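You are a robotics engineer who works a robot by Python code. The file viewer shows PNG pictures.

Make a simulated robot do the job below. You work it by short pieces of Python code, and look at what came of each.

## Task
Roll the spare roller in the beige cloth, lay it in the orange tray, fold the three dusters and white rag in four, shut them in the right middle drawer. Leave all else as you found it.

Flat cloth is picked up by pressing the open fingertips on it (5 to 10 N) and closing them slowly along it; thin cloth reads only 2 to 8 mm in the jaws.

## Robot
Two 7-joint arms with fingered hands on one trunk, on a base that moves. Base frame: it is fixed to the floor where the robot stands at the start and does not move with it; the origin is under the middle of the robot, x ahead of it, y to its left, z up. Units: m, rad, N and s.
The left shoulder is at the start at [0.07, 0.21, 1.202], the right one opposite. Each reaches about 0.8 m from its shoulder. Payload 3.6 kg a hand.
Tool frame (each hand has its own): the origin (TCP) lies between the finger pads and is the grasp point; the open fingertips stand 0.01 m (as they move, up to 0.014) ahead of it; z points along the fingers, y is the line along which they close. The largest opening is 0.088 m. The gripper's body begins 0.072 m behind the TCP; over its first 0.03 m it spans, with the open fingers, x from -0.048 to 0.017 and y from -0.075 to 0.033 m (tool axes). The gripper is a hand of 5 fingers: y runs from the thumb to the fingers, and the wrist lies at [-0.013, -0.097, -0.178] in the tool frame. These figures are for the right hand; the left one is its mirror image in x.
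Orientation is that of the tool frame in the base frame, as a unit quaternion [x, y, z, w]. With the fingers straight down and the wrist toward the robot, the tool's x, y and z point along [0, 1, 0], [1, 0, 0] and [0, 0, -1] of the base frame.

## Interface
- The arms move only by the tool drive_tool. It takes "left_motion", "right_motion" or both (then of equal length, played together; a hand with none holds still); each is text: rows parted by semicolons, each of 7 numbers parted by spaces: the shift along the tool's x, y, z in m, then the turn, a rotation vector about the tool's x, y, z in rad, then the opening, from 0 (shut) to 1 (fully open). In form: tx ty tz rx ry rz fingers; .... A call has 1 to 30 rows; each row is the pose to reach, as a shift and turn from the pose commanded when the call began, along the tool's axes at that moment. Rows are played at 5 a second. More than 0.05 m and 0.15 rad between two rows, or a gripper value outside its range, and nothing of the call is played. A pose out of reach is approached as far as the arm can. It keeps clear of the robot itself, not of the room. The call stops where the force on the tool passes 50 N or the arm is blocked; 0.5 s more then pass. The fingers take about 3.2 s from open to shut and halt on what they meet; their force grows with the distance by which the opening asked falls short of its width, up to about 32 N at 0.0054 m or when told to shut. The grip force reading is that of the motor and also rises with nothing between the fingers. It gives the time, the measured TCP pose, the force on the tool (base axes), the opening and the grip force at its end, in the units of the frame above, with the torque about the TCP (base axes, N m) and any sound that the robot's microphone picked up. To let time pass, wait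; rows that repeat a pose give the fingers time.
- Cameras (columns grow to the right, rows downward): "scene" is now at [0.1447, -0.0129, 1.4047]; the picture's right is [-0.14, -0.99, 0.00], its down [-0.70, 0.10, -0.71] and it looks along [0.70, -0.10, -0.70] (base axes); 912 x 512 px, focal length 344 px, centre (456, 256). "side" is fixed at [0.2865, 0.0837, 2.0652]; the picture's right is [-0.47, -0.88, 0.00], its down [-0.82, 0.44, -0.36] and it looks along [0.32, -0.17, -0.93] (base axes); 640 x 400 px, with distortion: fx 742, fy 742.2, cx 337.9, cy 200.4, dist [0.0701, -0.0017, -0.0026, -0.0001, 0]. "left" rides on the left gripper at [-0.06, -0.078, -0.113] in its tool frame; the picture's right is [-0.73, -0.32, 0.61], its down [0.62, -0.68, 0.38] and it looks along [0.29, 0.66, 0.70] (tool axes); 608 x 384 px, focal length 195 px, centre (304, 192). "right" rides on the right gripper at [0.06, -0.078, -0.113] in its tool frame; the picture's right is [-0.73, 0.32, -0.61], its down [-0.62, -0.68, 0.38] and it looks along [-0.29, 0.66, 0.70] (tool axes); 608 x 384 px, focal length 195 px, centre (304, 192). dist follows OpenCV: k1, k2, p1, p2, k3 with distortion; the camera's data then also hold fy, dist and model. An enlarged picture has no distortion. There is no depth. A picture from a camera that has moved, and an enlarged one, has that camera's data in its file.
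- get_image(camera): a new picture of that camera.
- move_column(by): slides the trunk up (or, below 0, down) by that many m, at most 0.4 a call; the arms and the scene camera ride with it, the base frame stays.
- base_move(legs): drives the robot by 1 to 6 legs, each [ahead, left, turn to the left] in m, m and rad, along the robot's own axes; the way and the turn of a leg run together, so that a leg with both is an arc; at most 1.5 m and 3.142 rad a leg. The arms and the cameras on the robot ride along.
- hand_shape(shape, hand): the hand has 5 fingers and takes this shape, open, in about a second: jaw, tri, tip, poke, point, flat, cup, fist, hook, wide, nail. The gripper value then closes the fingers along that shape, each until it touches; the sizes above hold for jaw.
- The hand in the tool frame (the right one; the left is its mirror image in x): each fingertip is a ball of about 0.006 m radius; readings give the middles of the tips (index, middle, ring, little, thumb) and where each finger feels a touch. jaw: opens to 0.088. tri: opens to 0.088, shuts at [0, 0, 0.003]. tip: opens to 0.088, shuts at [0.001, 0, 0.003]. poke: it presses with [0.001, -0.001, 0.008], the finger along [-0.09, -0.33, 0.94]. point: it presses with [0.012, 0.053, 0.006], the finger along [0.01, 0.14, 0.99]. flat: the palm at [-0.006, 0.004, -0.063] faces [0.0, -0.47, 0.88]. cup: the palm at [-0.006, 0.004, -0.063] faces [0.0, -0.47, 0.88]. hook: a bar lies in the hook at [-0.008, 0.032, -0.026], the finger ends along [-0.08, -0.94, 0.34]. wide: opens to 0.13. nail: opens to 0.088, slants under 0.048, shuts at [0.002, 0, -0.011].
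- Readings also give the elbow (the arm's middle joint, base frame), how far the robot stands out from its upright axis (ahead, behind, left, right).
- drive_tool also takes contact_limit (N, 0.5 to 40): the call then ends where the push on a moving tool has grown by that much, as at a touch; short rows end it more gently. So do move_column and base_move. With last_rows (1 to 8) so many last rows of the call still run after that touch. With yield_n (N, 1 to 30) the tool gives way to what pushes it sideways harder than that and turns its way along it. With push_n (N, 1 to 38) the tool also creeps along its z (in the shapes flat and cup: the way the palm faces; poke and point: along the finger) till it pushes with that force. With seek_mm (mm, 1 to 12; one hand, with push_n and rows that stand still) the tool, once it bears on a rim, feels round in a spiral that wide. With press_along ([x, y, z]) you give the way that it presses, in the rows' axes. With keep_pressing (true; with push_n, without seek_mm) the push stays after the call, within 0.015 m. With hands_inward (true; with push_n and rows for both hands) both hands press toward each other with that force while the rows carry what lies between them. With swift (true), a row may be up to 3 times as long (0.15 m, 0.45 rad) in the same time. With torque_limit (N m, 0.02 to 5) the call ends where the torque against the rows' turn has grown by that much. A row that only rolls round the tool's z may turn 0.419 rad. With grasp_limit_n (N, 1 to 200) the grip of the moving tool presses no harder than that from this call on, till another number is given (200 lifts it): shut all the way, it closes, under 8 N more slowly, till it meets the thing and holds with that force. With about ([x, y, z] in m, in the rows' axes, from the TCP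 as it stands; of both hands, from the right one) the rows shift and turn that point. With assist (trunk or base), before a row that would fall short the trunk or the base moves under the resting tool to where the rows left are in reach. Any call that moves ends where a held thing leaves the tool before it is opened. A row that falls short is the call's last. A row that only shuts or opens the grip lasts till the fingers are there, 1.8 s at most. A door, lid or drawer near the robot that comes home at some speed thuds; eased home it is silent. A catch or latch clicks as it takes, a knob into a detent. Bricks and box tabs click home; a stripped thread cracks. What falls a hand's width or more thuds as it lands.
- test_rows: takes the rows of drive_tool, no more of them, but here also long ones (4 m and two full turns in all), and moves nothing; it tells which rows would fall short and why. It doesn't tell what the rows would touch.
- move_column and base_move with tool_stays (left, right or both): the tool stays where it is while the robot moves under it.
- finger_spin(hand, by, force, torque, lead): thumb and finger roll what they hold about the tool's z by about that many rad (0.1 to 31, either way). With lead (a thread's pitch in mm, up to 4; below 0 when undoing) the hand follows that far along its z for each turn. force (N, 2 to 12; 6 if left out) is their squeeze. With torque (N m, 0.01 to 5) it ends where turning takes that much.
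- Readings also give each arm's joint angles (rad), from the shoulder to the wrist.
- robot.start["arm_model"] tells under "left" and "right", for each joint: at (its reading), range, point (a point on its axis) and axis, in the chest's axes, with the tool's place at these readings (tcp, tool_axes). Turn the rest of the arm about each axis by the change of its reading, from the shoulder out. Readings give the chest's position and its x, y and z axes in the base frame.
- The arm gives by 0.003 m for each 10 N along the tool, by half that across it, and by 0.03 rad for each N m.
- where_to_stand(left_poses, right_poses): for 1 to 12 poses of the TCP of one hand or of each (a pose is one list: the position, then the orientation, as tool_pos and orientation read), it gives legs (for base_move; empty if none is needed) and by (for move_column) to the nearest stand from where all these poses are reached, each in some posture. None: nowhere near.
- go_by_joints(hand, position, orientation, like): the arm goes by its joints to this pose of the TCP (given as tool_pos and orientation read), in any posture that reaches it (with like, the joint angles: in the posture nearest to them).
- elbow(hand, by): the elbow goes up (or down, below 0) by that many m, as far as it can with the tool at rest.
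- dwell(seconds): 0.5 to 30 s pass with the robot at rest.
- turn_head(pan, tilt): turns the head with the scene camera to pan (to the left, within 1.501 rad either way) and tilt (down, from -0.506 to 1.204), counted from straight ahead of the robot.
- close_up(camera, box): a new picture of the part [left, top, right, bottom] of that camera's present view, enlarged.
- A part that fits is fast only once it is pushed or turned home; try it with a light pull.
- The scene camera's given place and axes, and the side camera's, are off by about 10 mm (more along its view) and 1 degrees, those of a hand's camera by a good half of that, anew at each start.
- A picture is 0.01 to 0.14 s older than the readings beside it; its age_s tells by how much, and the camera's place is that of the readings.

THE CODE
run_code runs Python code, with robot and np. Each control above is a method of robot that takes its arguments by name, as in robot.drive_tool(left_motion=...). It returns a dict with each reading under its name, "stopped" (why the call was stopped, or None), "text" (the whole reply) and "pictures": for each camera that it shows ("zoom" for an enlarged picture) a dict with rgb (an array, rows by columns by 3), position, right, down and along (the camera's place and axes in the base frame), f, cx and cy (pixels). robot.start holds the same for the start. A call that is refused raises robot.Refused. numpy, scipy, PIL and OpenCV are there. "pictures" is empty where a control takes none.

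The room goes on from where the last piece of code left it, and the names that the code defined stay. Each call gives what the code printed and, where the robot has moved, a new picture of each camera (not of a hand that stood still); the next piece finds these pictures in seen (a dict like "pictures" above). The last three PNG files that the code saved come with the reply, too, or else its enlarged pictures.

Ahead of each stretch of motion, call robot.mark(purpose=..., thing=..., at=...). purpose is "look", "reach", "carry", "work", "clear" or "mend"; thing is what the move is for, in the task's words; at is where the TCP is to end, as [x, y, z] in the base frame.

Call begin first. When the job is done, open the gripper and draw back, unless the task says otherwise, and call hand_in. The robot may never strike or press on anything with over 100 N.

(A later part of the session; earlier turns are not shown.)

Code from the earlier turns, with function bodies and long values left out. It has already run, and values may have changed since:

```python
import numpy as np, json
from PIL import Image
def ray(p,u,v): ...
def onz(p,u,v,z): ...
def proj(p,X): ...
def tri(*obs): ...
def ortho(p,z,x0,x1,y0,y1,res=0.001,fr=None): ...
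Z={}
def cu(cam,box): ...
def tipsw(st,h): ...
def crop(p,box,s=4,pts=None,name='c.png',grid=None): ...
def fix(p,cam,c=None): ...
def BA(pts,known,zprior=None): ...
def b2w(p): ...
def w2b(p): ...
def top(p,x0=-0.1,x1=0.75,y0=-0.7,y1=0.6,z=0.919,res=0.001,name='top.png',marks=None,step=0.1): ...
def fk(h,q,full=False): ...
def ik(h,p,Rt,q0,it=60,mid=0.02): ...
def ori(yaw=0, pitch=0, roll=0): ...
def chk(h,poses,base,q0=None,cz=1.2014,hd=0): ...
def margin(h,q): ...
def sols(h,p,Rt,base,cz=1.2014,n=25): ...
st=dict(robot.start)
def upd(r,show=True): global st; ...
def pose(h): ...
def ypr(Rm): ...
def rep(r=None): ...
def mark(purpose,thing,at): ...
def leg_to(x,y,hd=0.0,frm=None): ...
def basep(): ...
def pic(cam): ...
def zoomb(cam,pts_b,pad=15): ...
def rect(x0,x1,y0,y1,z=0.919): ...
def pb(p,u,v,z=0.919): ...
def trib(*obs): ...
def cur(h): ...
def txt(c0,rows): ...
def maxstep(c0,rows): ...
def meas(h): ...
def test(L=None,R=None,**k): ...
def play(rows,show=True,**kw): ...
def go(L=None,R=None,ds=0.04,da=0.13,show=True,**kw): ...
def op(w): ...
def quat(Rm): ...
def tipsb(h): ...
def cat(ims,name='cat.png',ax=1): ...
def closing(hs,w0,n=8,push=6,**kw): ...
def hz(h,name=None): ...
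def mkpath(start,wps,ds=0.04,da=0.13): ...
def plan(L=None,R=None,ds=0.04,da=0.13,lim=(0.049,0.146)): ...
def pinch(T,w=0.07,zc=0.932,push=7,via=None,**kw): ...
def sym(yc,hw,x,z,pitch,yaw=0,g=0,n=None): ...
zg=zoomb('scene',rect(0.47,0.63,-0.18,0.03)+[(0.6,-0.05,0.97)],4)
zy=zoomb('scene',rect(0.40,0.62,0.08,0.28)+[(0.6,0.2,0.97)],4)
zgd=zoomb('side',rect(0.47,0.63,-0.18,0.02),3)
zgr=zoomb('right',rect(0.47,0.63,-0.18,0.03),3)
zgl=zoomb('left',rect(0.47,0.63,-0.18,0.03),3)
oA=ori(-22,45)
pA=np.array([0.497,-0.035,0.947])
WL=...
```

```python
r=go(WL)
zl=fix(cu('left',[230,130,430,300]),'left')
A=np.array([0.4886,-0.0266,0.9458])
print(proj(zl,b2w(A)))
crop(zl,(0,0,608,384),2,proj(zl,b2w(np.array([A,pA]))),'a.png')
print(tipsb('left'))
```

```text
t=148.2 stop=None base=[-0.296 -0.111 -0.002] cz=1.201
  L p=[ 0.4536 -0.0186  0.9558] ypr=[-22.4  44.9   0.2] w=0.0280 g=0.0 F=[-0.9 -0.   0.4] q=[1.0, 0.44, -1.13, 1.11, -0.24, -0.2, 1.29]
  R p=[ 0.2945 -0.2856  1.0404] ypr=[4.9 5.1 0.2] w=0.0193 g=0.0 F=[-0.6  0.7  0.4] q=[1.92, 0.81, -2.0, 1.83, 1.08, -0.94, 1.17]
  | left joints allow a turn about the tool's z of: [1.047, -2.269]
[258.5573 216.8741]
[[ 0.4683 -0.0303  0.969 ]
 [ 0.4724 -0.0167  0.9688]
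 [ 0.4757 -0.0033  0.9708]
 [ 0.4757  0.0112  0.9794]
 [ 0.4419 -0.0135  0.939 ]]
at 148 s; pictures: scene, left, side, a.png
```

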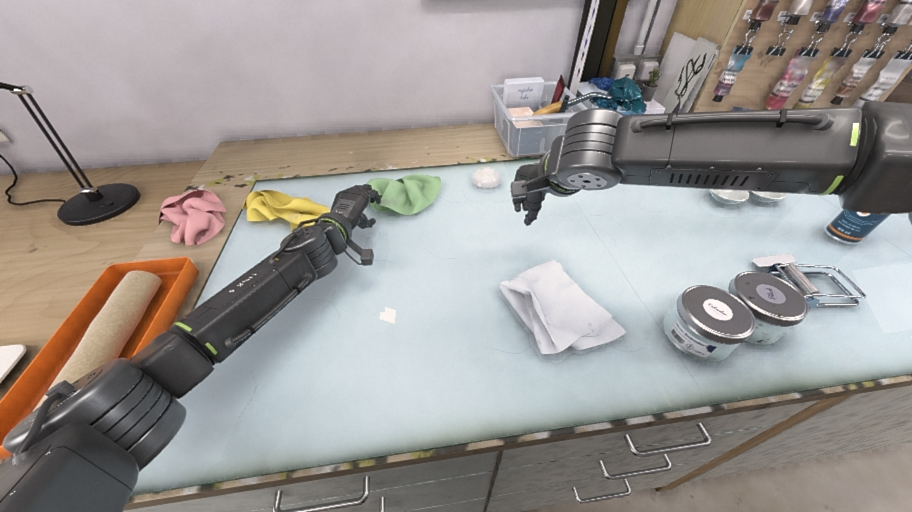

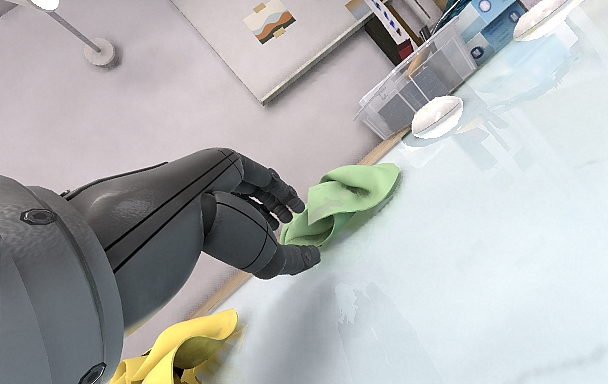

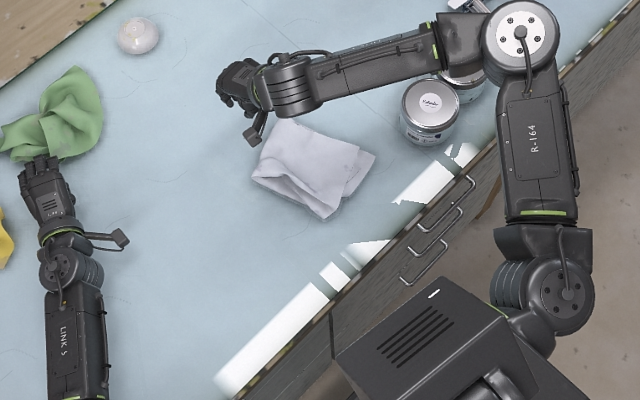

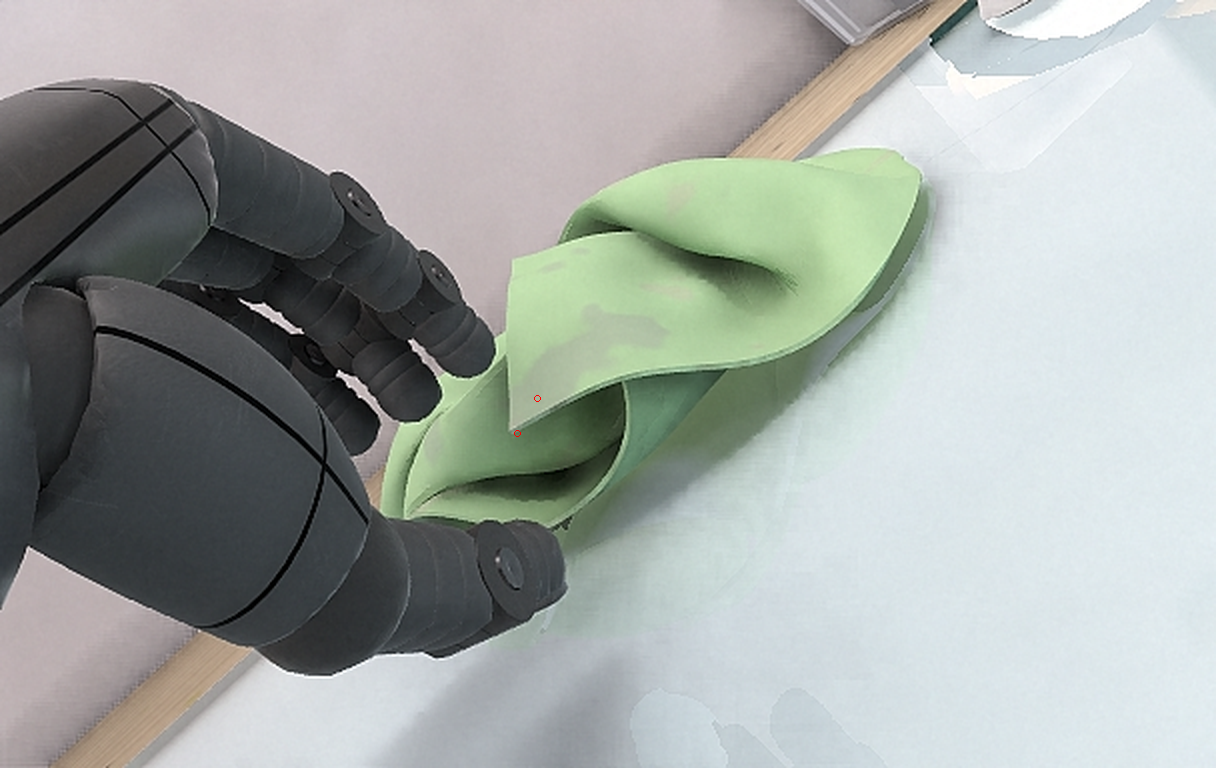

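```python
pA=np.array([0.4965,-0.0355,0.949]); oA=ori(-22,47)
r=go([(pA-[0.012,-0.005,-0.002],oA,op(0.027),3),(pA,oA,op(0.026),2),(pA,oA,0,1),(pA,oA,0,1)])
zl=hz('left'); Image.fromarray(zl['rgb']).save('a.png'); print(st['left_fingertips'])
```

```text
t=152.3 stop=None base=[-0.296 -0.111 -0.002] cz=1.201
  L p=[ 0.4962 -0.0348  0.9496] ypr=[-21.4  47.2  -0.4] w=0.0000 g=32.3 F=[-1.1 -0.6  0. ] q=[1.0, 0.18, -0.88, 0.7, -0.42, 0.02, 1.21]
  R p=[ 0.2948 -0.286   1.0401] ypr=[4.9 5.1 0.2] w=0.0193 g=0.0 F=[-0.7  0.2  0.7] q=[1.92, 0.81, -2.0, 1.83, 1.08, -0.94, 1.17]
  | left_mean force: [-1.42, -0.72, 0.3] | right_mean force: [-0.63, 0.13, 0.26] | left joints allow a turn about the tool's z of: [0.349, -1.571]
[[-0.0052, 0.0032, 0.0044], [0.0095, -0.0034, 0.0023], [0.0227, -0.0023, 0.0001], [0.0352, 0.0003, -0.0099], [-0.0003, 0.0006, 0.0019]]
at 152 s; pictures: scene, left, side, a.png
```

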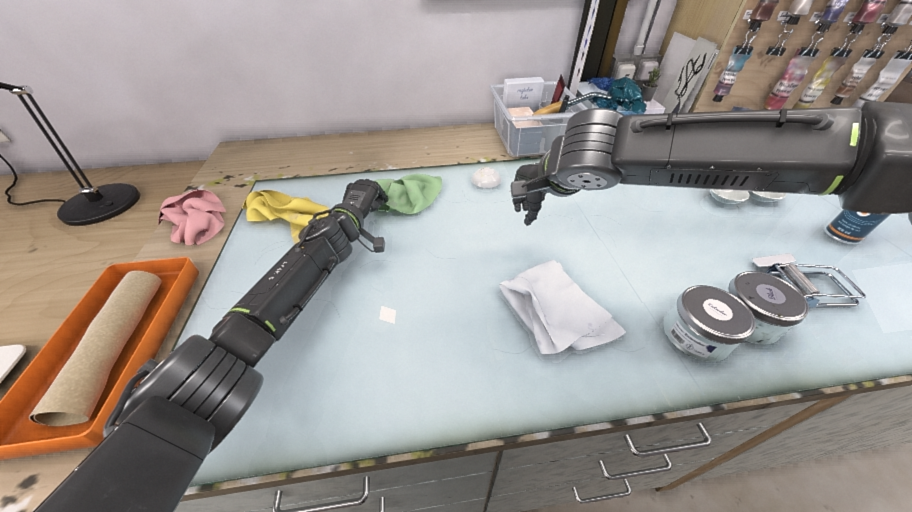

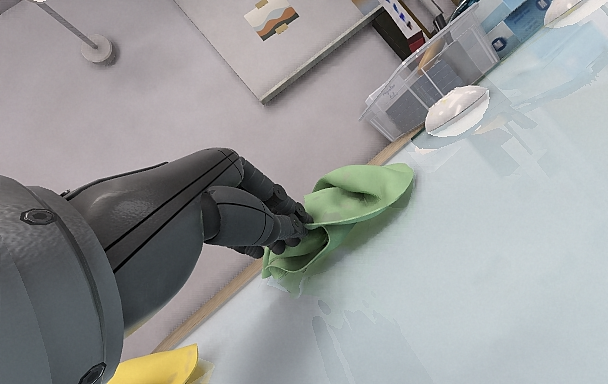

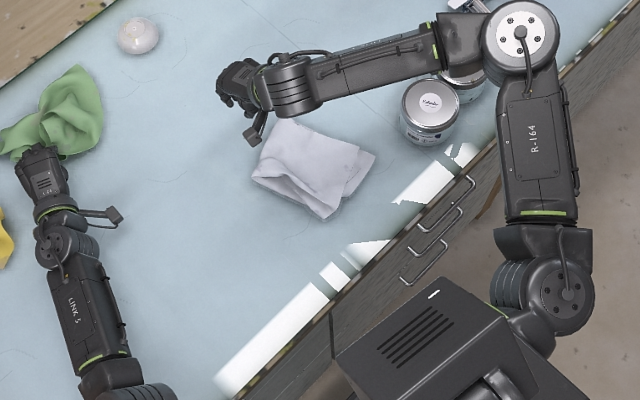

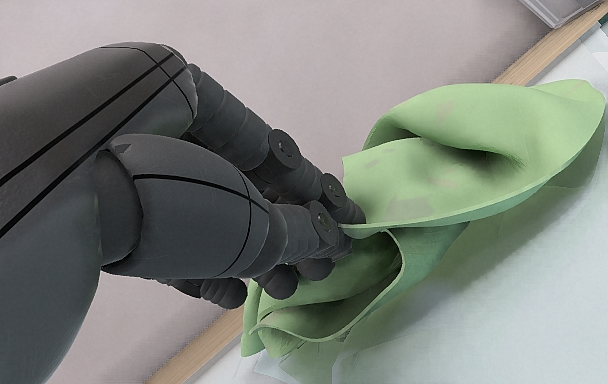

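```python
mark('carry','green duster',(0.26,0.04,0.99))
r=go([((0.47,-0.028,0.965),ori(-22,45),0,3),((0.36,0.005,0.985),ori(-25,40),0,6),((0.25,0.04,0.99),ori(-30,33),0,6)])
z=zoomb('scene',rect(0.2,0.6,-0.2,0.12),5); Image.fromarray(z['rgb']).save('a.png')
top(pic('side'),0.15,0.65,-0.3,0.2,z=0.925,res=0.0007,name='t1.png',step=0.05)
```

```text
t=156.6 stop=None base=[-0.296 -0.11  -0.002] cz=1.200
  L p=[0.2506 0.0401 0.9894] ypr=[-29.9  32.8   0.2] w=0.0000 g=32.4 F=[-1.2  0.2  0.1] q=[1.19, 1.12, -1.51, 2.1, 0.16, -0.5, 1.24]
  R p=[ 0.2949 -0.2853  1.0401] ypr=[4.9 5.1 0.2] w=0.0193 g=0.0 F=[-0.4 -0.1  0.4] q=[1.92, 0.8, -1.99, 1.83, 1.08, -0.94, 1.16]
  | left joints allow a turn about the tool's z of: [5.236, -1.047]
at 157 s; pictures: scene, left, side, a.png, t1.png
```

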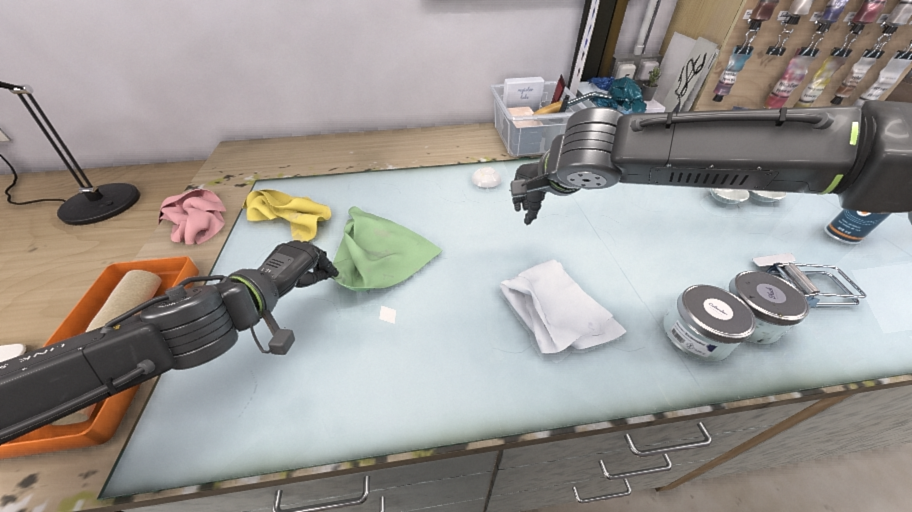

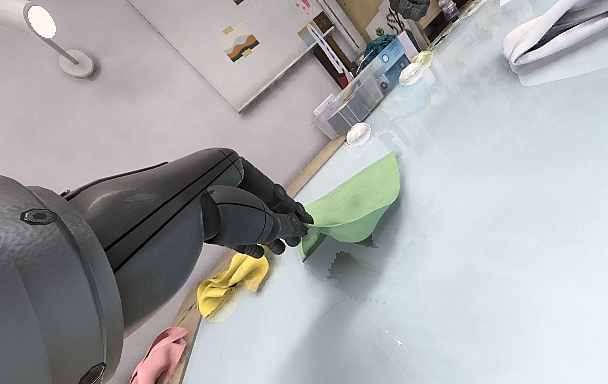

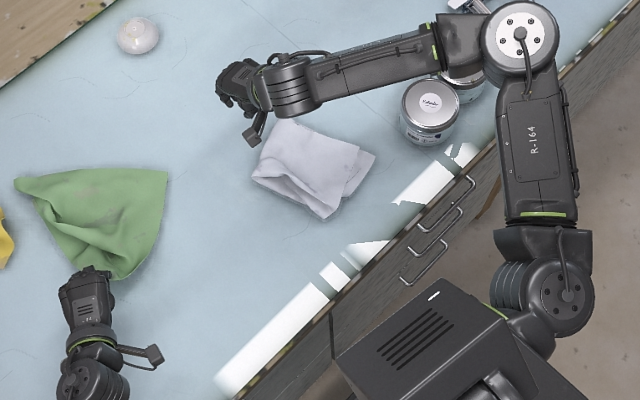

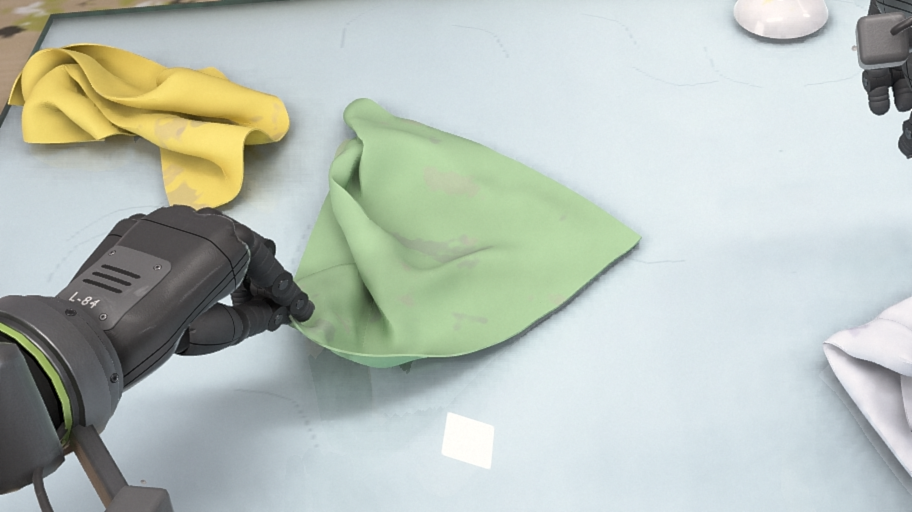

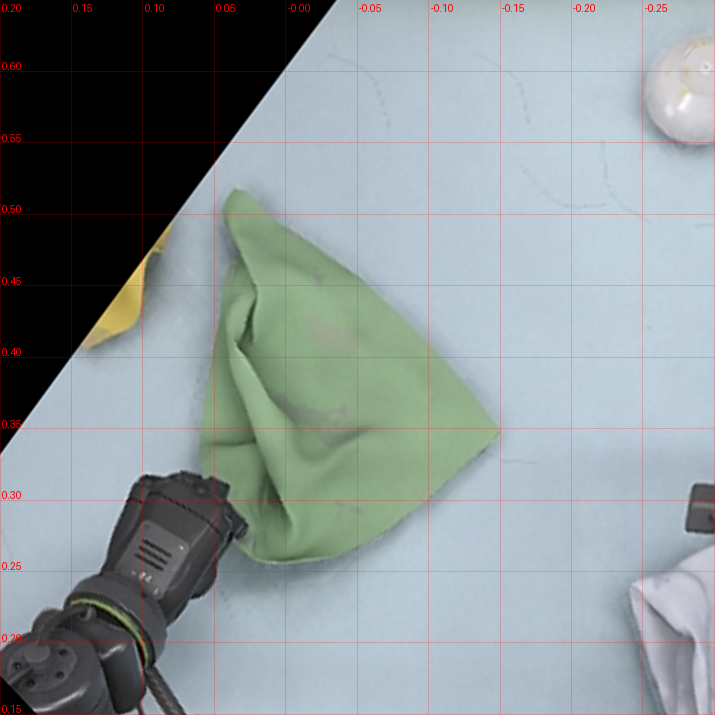

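```python
def tri_curve(pa,uvs_a,pb_,uvs_b):
    """points uvs_a in picture pa matched to the polyline uvs_b in picture pb_ by the epipolar constraint"""
    from scipy.interpolate import interp1d
    U=np.array(uvs_b,float); s=np.r_[0,np.cumsum(np.linalg.norm(np.diff(U,axis=0),axis=1))]
    D_=interp1d(s,U,axis=0,kind='quadratic' if len(U)>2 else 'linear')(np.linspace(0,s[-1],200)); out=[]
    for u,v in uvs_a:
        c=[tri((pa,u,v),(pb_,*d)) for d in D_]; k=int(np.argmin([x[1][0] for x in c])); out.append(np.r_[w2b(c[k][0]),c[k][1][0]])
    return np.array(out)
zd=zoomb('side',rect(0.23,0.38,-0.17,0.06),5); zr_=zoomb('left',rect(0.25,0.38,-0.17,0.0)+[(0.25,0.04,0.99)],8)
cat([zd,zr_])
```

```text
at 157 s; pictures: cat.png
```

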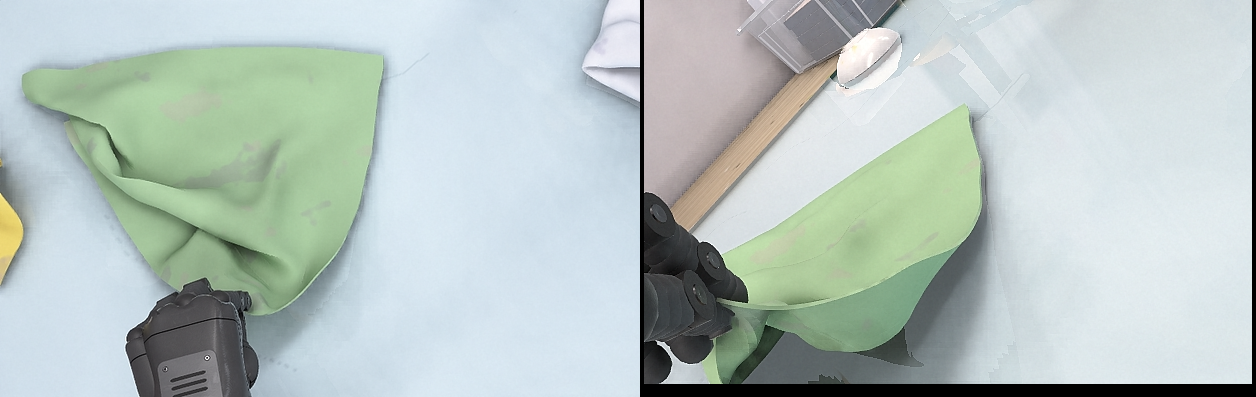

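```python
E=tri_curve(zd,[(383,57),(377,110),(370,160),(360,200),(347,238),(325,272),(303,297),(280,311)],z,[(641,239),(600,272),(560,305),(520,334),(480,349),(440,356),(390,356),(350,353),(315,341),(295,324)])
print(E)
E=tri_curve(zr_,[(322,104),(333,150),(338,195),(330,228),(305,250),(255,272),(200,298),(150,308)],zd,[(383,57),(377,110),(370,160),(360,200),(347,238),(325,272),(303,297),(280,311),(250,314)])
print(E)
```

```text
[[ 0.3511 -0.1504  0.9176  0.0001]
 [ 0.3225 -0.1208  0.9201  0.0001]
 [ 0.2982 -0.0933  0.9193  0.0003]
 [ 0.2816 -0.0692  0.9174  0.    ]
 [ 0.2611 -0.0445  0.9322  0.0001]
 [ 0.2462 -0.0184  0.9502  0.0001]
 [ 0.2374  0.0026  0.9656  0.    ]
 [ 0.2372  0.0189  0.9744  0.0001]]
[[ 0.3455 -0.1463  0.9225  0.    ]
 [ 0.2983 -0.097   0.9278  0.    ]
 [ 0.2819 -0.0729  0.9231  0.    ]
 [ 0.2653 -0.0501  0.9285  0.0001]
 [ 0.2531 -0.0299  0.9398  0.    ]
 [ 0.2413 -0.0066  0.957   0.0001]
 [ 0.2377  0.0116  0.9675  0.0002]
 [ 0.2392  0.0236  0.9766  0.0002]]
at 157 s; pictures: none, as the robot has not moved
```

```python
mark('work','green duster',(0.22,0.13,1.06))
WL=[((0.225,0.13,1.06),ori(-38,30),0)]
WR=[((0.19,-0.14,1.0),ori(38,38),op(0.03))]
test(WL,WR)
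r=go(WL,WR,ds=0.025,da=0.11)
z=zoomb('scene',rect(0.2,0.5,-0.15,0.15)+[(0.22,0.13,1.07)],5); Image.fromarray(z['rgb']).save('a.png')
zd=zoomb('side',rect(0.2,0.45,-0.13,0.13),5); zr_=zoomb('right',rect(0.25,0.4,-0.12,0.1)+[(0.225,0.13,1.06)],8)
cat([zd,zr_])
```

```text
7 rows: every row is in reach
left fingertips at the last pose, as now bent (base frame): [[0.652, 0.33, 1.058], [0.652, 0.347, 1.057], [0.657, 0.36, 1.059], [0.659, 0.374, 1.069], [0.653, 0.337, 1.059]]
right fingertips at the last pose, as now bent (base frame): [[0.701, 0.085, 1.007], [0.713, 0.077, 1.007], [0.724, 0.068, 1.01], [0.731, 0.056, 1.019], [0.691, 0.06, 0.987]]
t=159.4 stop=None base=[-0.297 -0.11  -0.002] cz=1.200
  L p=[0.225  0.1299 1.0604] ypr=[-38.   30.1   0.1] w=0.0000 g=31.8 F=[-1.   0.2 -0.5] q=[1.96, 1.4, -2.1, 2.07, 1.59, -0.24, -0.04]
  R p=[ 0.1897 -0.1396  1.    ] ypr=[37.7 37.8  0.3] w=0.0286 g=0.0 F=[-0.3  0.8  1.9] q=[1.42, 0.88, -1.85, 2.26, -0.2, -0.75, 1.64]
  | left joints allow a turn about the tool's z of: [0.0, 0.0] | right joints allow a turn about the tool's z of: [0.698, -5.411]
at 159 s; pictures: scene, right, left, side, a.png, cat.png
```

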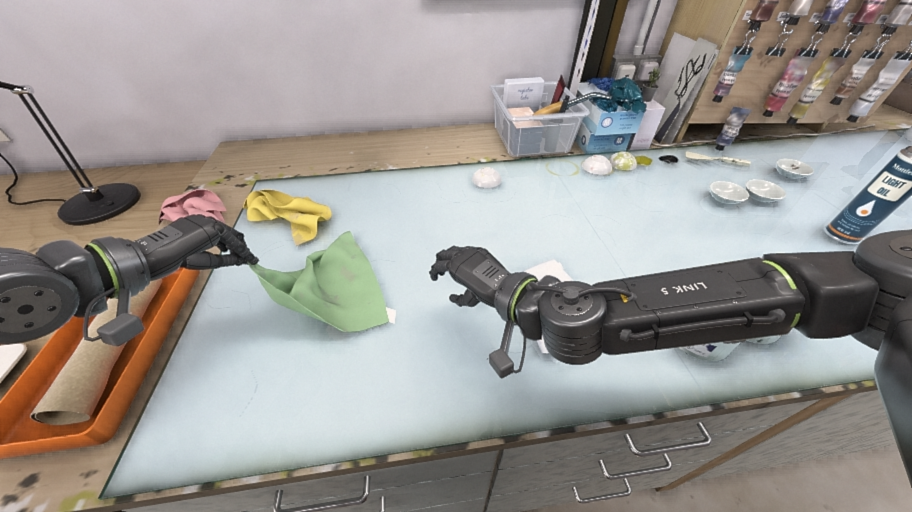

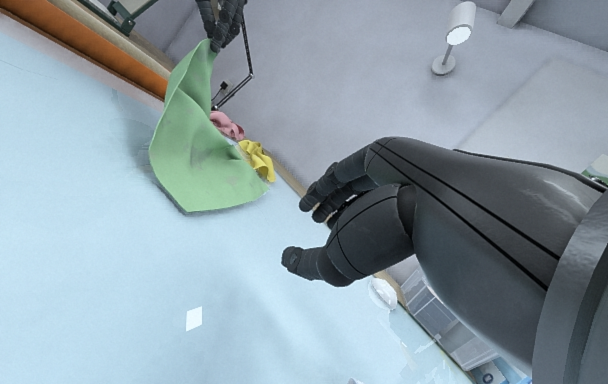

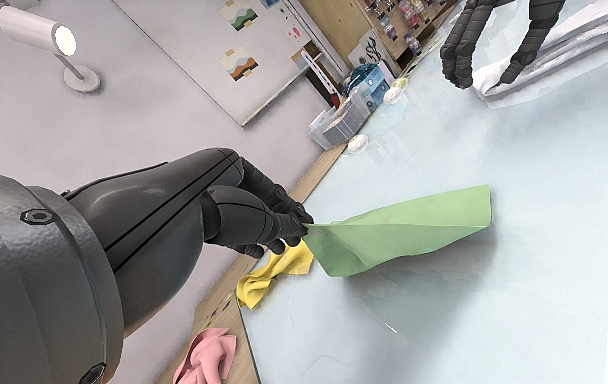

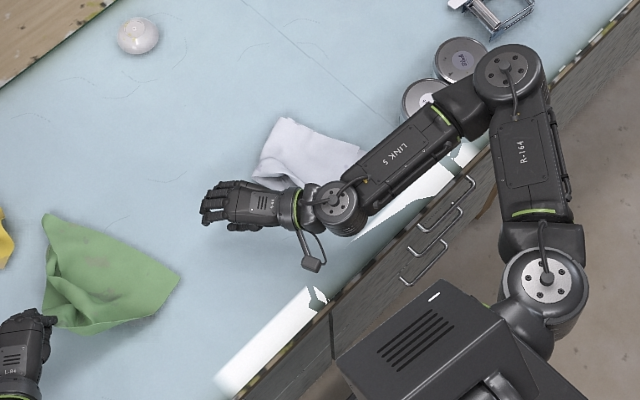

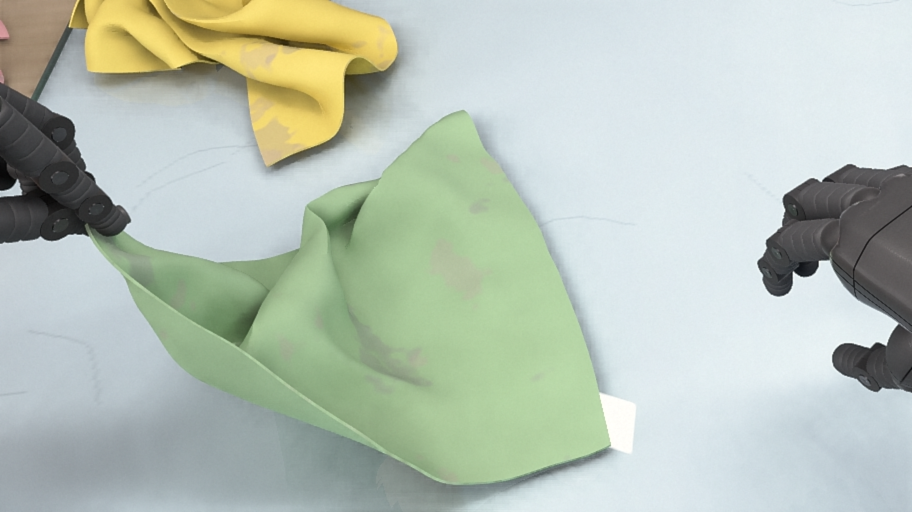

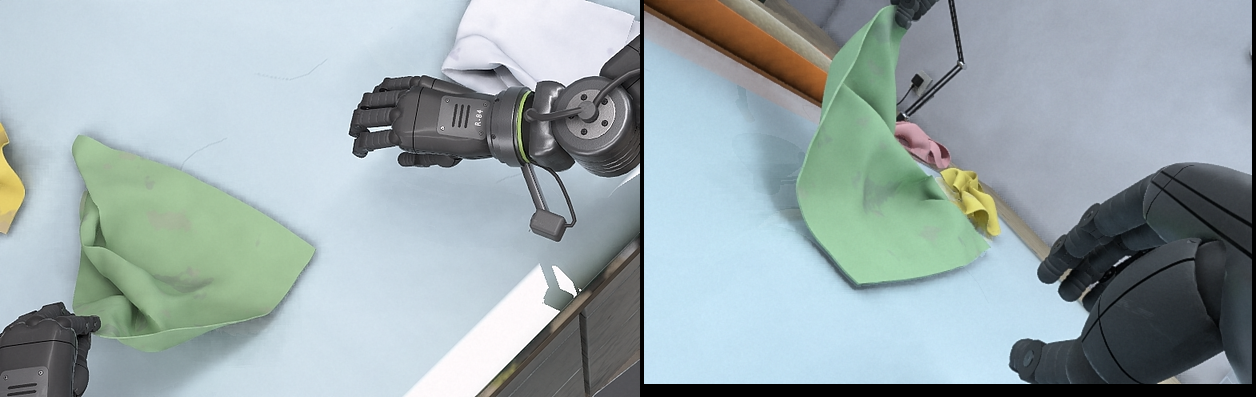

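```python
E=tri_curve(z,[(609,446),(560,463),(510,478),(460,484),(420,470),(380,449),(340,420),(300,391),(240,347),(150,291)],zd,[(315,248),(295,281),(270,313),(235,321),(200,328),(150,337),(120,338),(97,333)])
print(E)
print(trib((z,609,446),(zd,315,248),(zr_,214,284)))
E=tri_curve(zr_,[(214,284),(190,255),(168,225),(154,185),(160,160),(170,135),(187,90)],z,[(609,446),(560,463),(510,478),(460,484),(420,470),(380,449),(340,420),(300,391),(240,347),(150,291)])
print(E)
```

```text
[[ 0.1987 -0.0424  0.9156  0.0001]
 [ 0.1913 -0.0216  0.9182  0.0002]
 [ 0.1836 -0.0008  0.9224  0.    ]
 [ 0.1767  0.0176  0.9326  0.0001]
 [ 0.1751  0.03    0.9485  0.0001]
 [ 0.1902  0.0488  0.9455  0.    ]
 [ 0.1877  0.0574  0.9715  0.    ]
 [ 0.1842  0.0647  0.9971  0.    ]
 [ 0.179   0.0742  1.0324  0.    ]
 [ 0.1912  0.1004  1.054   0.    ]]
(array([ 0.196 , -0.0435,  0.9214]), [0.001, 0.0015, 0.0006])
[[ 0.5607  0.2948  0.6028  0.    ]
 [ 0.1856 -0.0249  0.9267  0.0001]
 [ 0.2248  0.0594  0.8882  0.    ]
 [ 0.1637  0.0025  0.9498  0.    ]
 [ 0.1789  0.0368  0.9498  0.    ]
 [ 0.1815  0.0478  0.9637  0.    ]
 [ 0.1259 -0.0441  1.0139  0.0001]]
at 159 s; pictures: none, as the robot has not moved
```

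```python
zr2=zoomb('right',[(0.196,-0.043,0.92),(0.17,0.03,0.92),(0.18,0.07,1.0),(0.25,0,0.92)],10)
Image.fromarray(zr2['rgb']).save('a.png')
E=tri_curve(zd,[(315,248),(295,281),(270,313),(252,318),(235,321),(200,328),(150,337)],zr_,[(214,284),(190,255),(168,225),(154,185),(160,160),(170,135),(187,90),(200,55)])
print(E)
```

```text
[[ 0.1963 -0.0437  0.9219  0.001 ]
 [ 0.1859 -0.0117  0.925   0.0001]
 [ 0.1736  0.0221  0.9441  0.    ]
 [ 0.1875  0.0364  0.9263  0.    ]
 [ 0.2016  0.0491  0.911   0.    ]
 [ 0.2281  0.0764  0.8856  0.0001]
 [ 0.2692  0.1167  0.8472  0.0001]]
at 159 s; pictures: a.png
```

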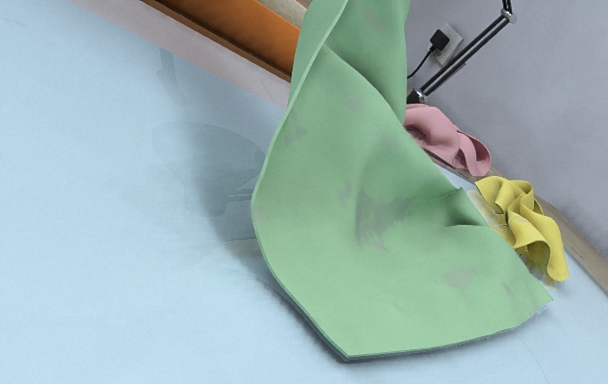

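```python
mark('work','green duster',(0.26,0.04,1.25))
WL=[((0.24,0.10,1.15),ori(-38,22),0),((0.26,0.04,1.25),ori(-38,12),0)]
test(WL)
r=go(WL,ds=0.025,da=0.11)
z=zoomb('scene',rect(0.18,0.35,-0.08,0.15)+[(0.26,0.04,1.2)],5); Image.fromarray(z['rgb']).save('a.png')
zd=zoomb('side',rect(0.15,0.35,-0.1,0.13)+[(0.26,0.04,1.1)],5); zr_=zoomb('right',rect(0.2,0.32,-0.03,0.1)+[(0.25,0.04,1.1)],8)
cat([zd,zr_])
```

```text
6 rows: every row is in reach
left fingertips at the last pose, as now bent (base frame): [[0.711, 0.255, 1.247], [0.711, 0.272, 1.247], [0.716, 0.285, 1.25], [0.721, 0.297, 1.26], [0.712, 0.262, 1.249]]
t=162.4 stop=None base=[-0.297 -0.11  -0.002] cz=1.201
  L p=[0.2596 0.0409 1.2496] ypr=[-38.3  12.    0.1] w=0.0000 g=31.9 F=[-0.1 -0.1 -0.6] q=[2.28, 0.87, -1.89, 1.69, 1.92, -0.91, 0.16]
  R p=[ 0.1897 -0.1399  1.    ] ypr=[37.7 37.8  0.3] w=0.0286 g=0.0 F=[-0.3  0.7  1.9] q=[1.42, 0.88, -1.85, 2.26, -0.2, -0.75, 1.64]
  | left joints allow a turn about the tool's z of: [1.047, -1.92]
at 163 s; pictures: scene, left, side, a.png, cat.png
```

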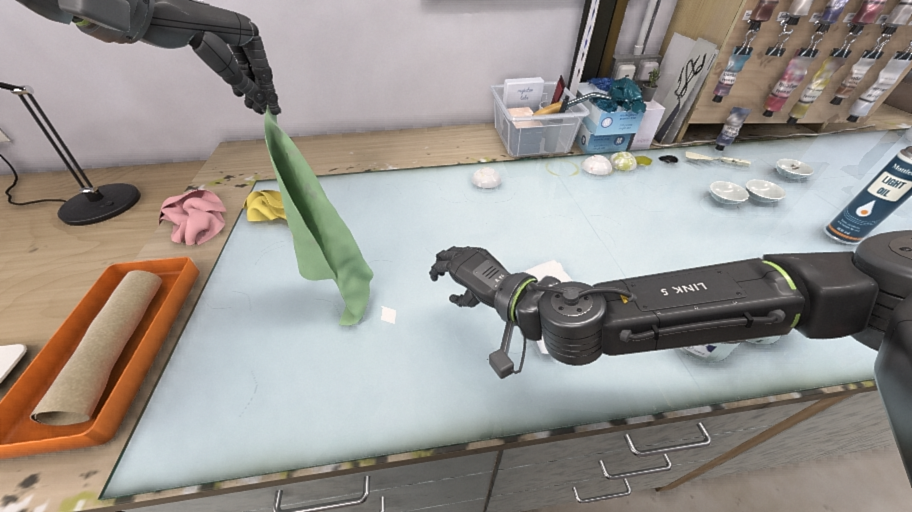

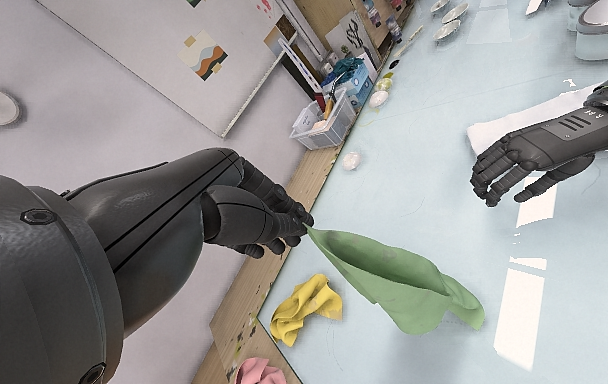

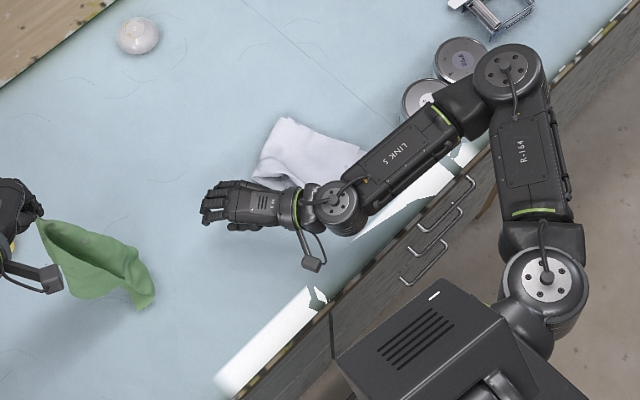

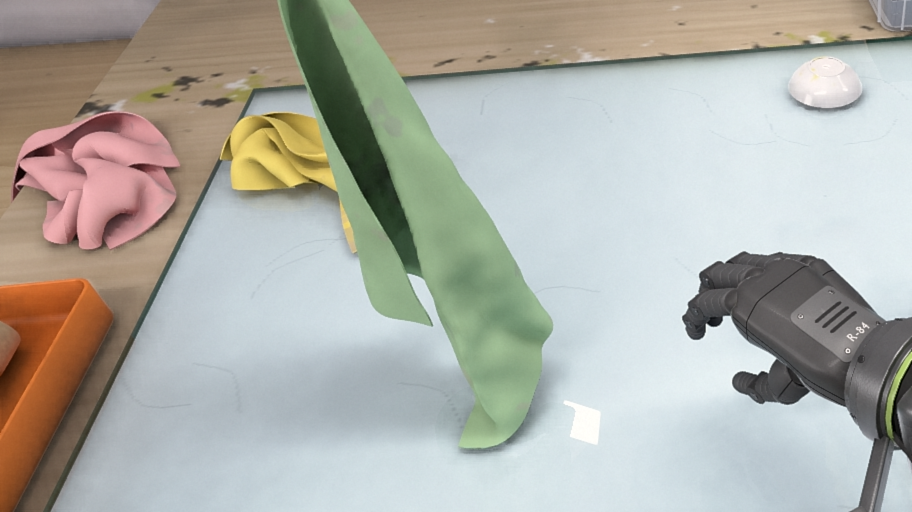

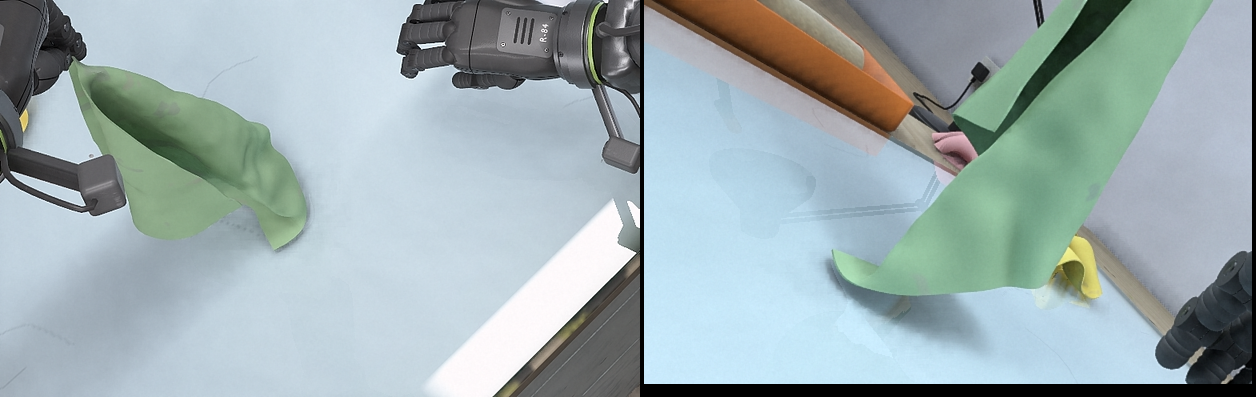

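```python
z=fix(cu('scene',[250,100,420,335]),'scene'); Image.fromarray(z['rgb']).save('a.png')
zr_=fix(cu('right',[130,0,340,240]),'right'); zl=fix(cu('left',[290,200,500,345]),'left'); zd=fix(cu('side',[20,200,180,320]),'side')
cat([zr_,zl],'b.png'); Image.fromarray(zd['rgb']).save('c.png')
```

```text
at 166 s; pictures: a.png, b.png, c.png
```

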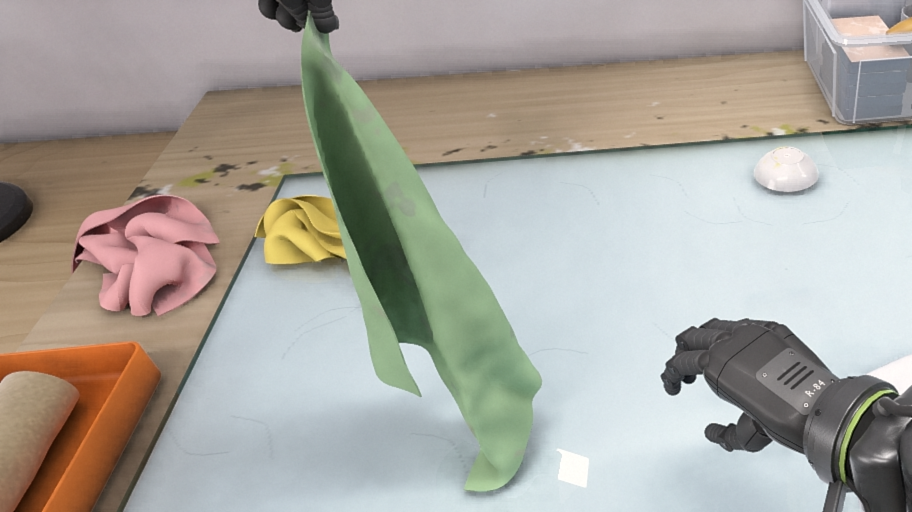

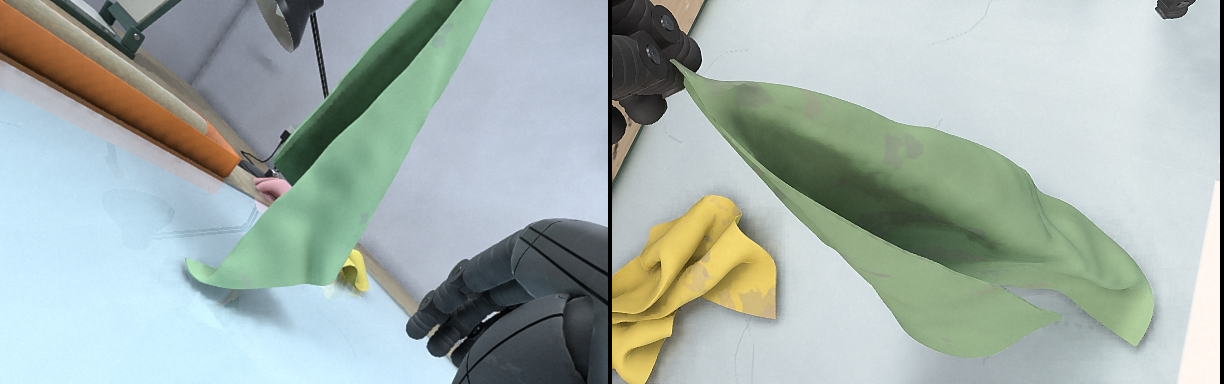

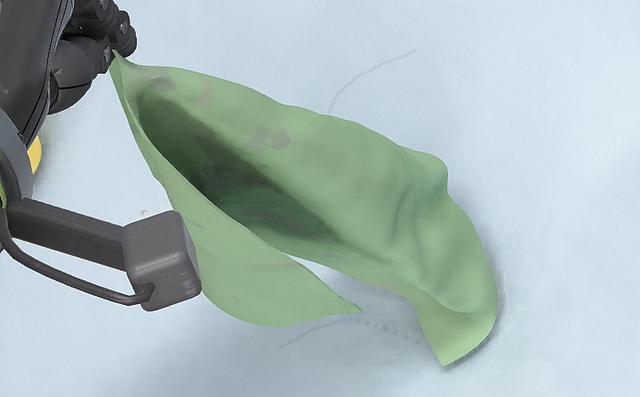

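```python
B,e=trib((z,420,396),(zd,360,310),(zl,448,317)); print('B',B,e, np.linalg.norm(B-pose('left')[0]))
C,e=trib((z,464,489),(zd,443,366),(zl,524,346),(zr_,187,259)); print('C',C,e,np.linalg.norm(C-pose('left')[0]))
print('edge BA');print(tri_curve(z,[(413,380),(405,360),(395,335),(380,300),(360,255)],zl,[(448,317),(420,300),(390,287),(350,272),(300,251),(250,226),(200,196),(150,160)]))
print(tri_curve(zl,[(420,300),(390,287),(350,272),(300,251)],zd,[(360,310),(335,292),(300,263),(265,245),(230,219),(190,185)]))
print('edge BC');print(tri_curve(zl,[(425,332),(400,348),(365,358),(330,352)],zd,[(360,310),(325,317),(295,324),(265,326),(235,320),(210,300)]))
print(tri_curve(z,[(405,390),(390,385),(378,376)],zd,[(360,310),(325,317),(295,324),(265,326),(235,320),(210,300)]))
```

```text
B [0.215  0.0442 1.0147] [0.0008, 0.0003, 0.0006] 0.23908015918821138
C [0.2024 0.0372 0.9216] [0.0007, 0.0004, 0.0003, 0.0003] 0.3329239066151362
edge BA
[[0.2124 0.044  1.0329 0.0001]
 [0.2135 0.0439 1.0508 0.    ]
 [0.216  0.0444 1.0709 0.    ]
 [0.2212 0.0465 1.0957 0.    ]
 [0.2262 0.0489 1.1264 0.0001]]
[[0.2107 0.0446 1.0771 0.    ]
 [0.2189 0.0455 1.0845 0.    ]
 [0.2116 0.0487 1.1462 0.    ]
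 [0.2199 0.0502 1.1635 0.    ]]
edge BC
[[0.2216 0.0545 1.0164 0.    ]
 [0.2294 0.0662 1.0149 0.    ]
 [0.2452 0.0792 1.0024 0.0001]
 [0.2735 0.0895 0.9652 0.    ]]
[[0.2264 0.058  1.0095 0.    ]
 [0.235  0.0701 1.0072 0.    ]
 [0.2386 0.0767 1.0136 0.    ]]
at 166 s; pictures: none, as the robot has not moved
```

```python
print('stain',trib((z,400,200),(zd,268,138),(zl,291,149)))
print('wall near fold');print(tri_curve(z,[(400,240),(418,290),(436,345),(455,390),(472,430)],zr_,[(400,78),(360,118),(320,160),(290,192),(255,225),(222,262),(208,272)]))
print('bulge',trib((z,541,382),(zd,445,165)),trib((z,541,382),(zr_,330,283)))
cand={'a':ori(-10,0,60),'b':ori(-25,0,60),'c':ori(-37,0,60),'d':ori(-37,0,45),'e':ori(-25,0,75)}
pB=B+0.013*np.array([0.6,0.8,0])+[0,0,0.012]
for k,o in cand.items():
    print(k,end=' '); test(R=[(pB-0.05*o[:,2],o,op(0.03)),(pB,o,op(0.03))])
```

```text
stain (array([0.2387, 0.0198, 1.1533]), [0.0006, 0.0007, 0.0004])
wall near fold
[[0.2454 0.0317 1.1201 0.0007]
 [0.2375 0.0289 1.0873 0.    ]
 [0.2325 0.0291 1.043  0.0001]
 [0.2252 0.0253 1.0055 0.0001]
 [0.2156 0.0208 0.9719 0.0001]]
bulge (array([ 0.2592, -0.0265,  0.9678]), [0.0002, 0.0002]) (array([ 0.2569, -0.0279,  0.9718]), [0.0015, 0.0015])
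a 14 rows: every row is in reach
right fingertips at the last pose, as now bent (base frame): [[0.691, 0.273, 1.029], [0.692, 0.266, 1.016], [0.694, 0.257, 1.006], [0.696, 0.242, 1.0], [0.649, 0.265, 1.025]]
b 15 rows: every row is in reach
right fingertips at the last pose, as now bent (base frame): [[0.692, 0.268, 1.029], [0.691, 0.26, 1.016], [0.691, 0.251, 1.006], [0.689, 0.236, 1.0], [0.65, 0.271, 1.025]]
c 16 rows: right hand would fall short: row 13, 14, 15 (row 13: the arm would meet the robot's body; short by 0.017 m and 0.052 rad; another posture of the arm reaches the last pose; with assist the robot looks for a place from which the rows are in reach)
right fingertips at the last pose, as now bent (base frame): [[0.692, 0.263, 1.029], [0.69, 0.256, 1.016], [0.688, 0.247, 1.006], [0.683, 0.233, 1.0], [0.652, 0.275, 1.025]]
d 15 rows: every row is in reach
right fingertips at the last pose, as now bent (base frame): [[0.692, 0.264, 1.028], [0.689, 0.254, 1.017], [0.686, 0.243, 1.01], [0.681, 0.228, 1.008], [0.652, 0.275, 1.024]]
e 16 rows: every row is in reach
right fingertips at the last pose, as now bent (base frame): [[0.692, 0.267, 1.03], [0.692, 0.263, 1.016], [0.692, 0.257, 1.004], [0.69, 0.244, 0.994], [0.65, 0.271, 1.025]]
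at 166 s; pictures: scene, side
```

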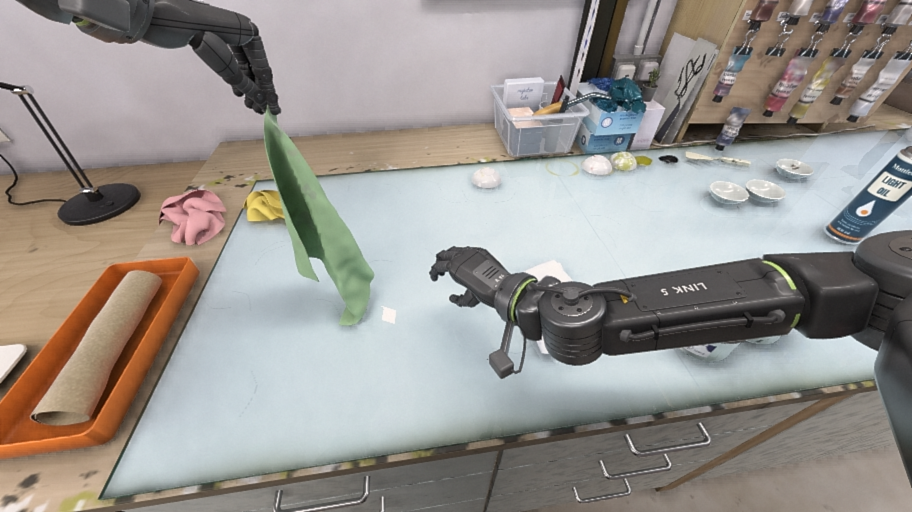

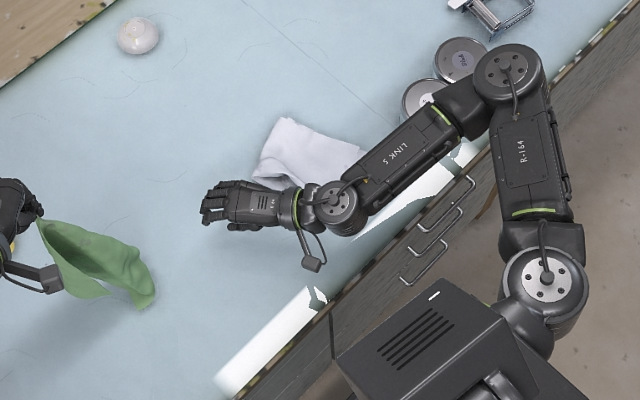

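```python
mark('reach','green duster',pB)
oB=ori(-30,0,52); u=np.array([0.6,0.8,0]); n_=np.array([0.8,-0.6,0])
pB=B+0.014*u-0.007*n_+[0,0,0.014]
pre=pB-0.045*u+[0,0,0.015]
WR=[((0.17,-0.06,1.04),ori(0,15,30),op(0.028)),(pre,oB,op(0.028))]
test(R=WR+[(pB,oB,op(0.028))])
r=go(R=WR)
z=fix(cu('scene',[270,220,400,335]),'scene'); Image.fromarray(z['rgb']).save('a.png')
zr_=hz('right'); zl=fix(cu('left',[370,250,500,345]),'left'); cat([zr_,zl],'b.png')
print(proj(zr_,b2w(B)),proj(zl,b2w(B)),proj(z,b2w(B)))
```

```text
14 rows: every row is in reach
right fingertips at the last pose, as now bent (base frame): [[0.686, 0.269, 1.03], [0.684, 0.26, 1.019], [0.683, 0.25, 1.01], [0.679, 0.235, 1.006], [0.644, 0.276, 1.026]]
t=169.3 stop=None base=[-0.296 -0.109 -0.002] cz=1.200
  L p=[0.26   0.0414 1.2498] ypr=[-38.3  12.    0.1] w=0.0000 g=32.1 F=[-0.8 -0.4 -0.5] q=[2.28, 0.87, -1.88, 1.69, 1.92, -0.91, 0.16]
  R p=[0.191  0.0242 1.0428] ypr=[-30.2   0.3  52.3] w=0.0274 g=0.0 F=[-0.7  1.6  1.8] q=[1.7, 0.12, -1.87, 1.99, 0.48, -1.42, 2.97]
  | right joints allow a turn about the tool's z of: [0.0, -4.014]
[220.2466 250.1654] [364.3745 280.0444] [385.7578 271.4209]
at 170 s; pictures: scene, right, side, a.png, b.png
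```

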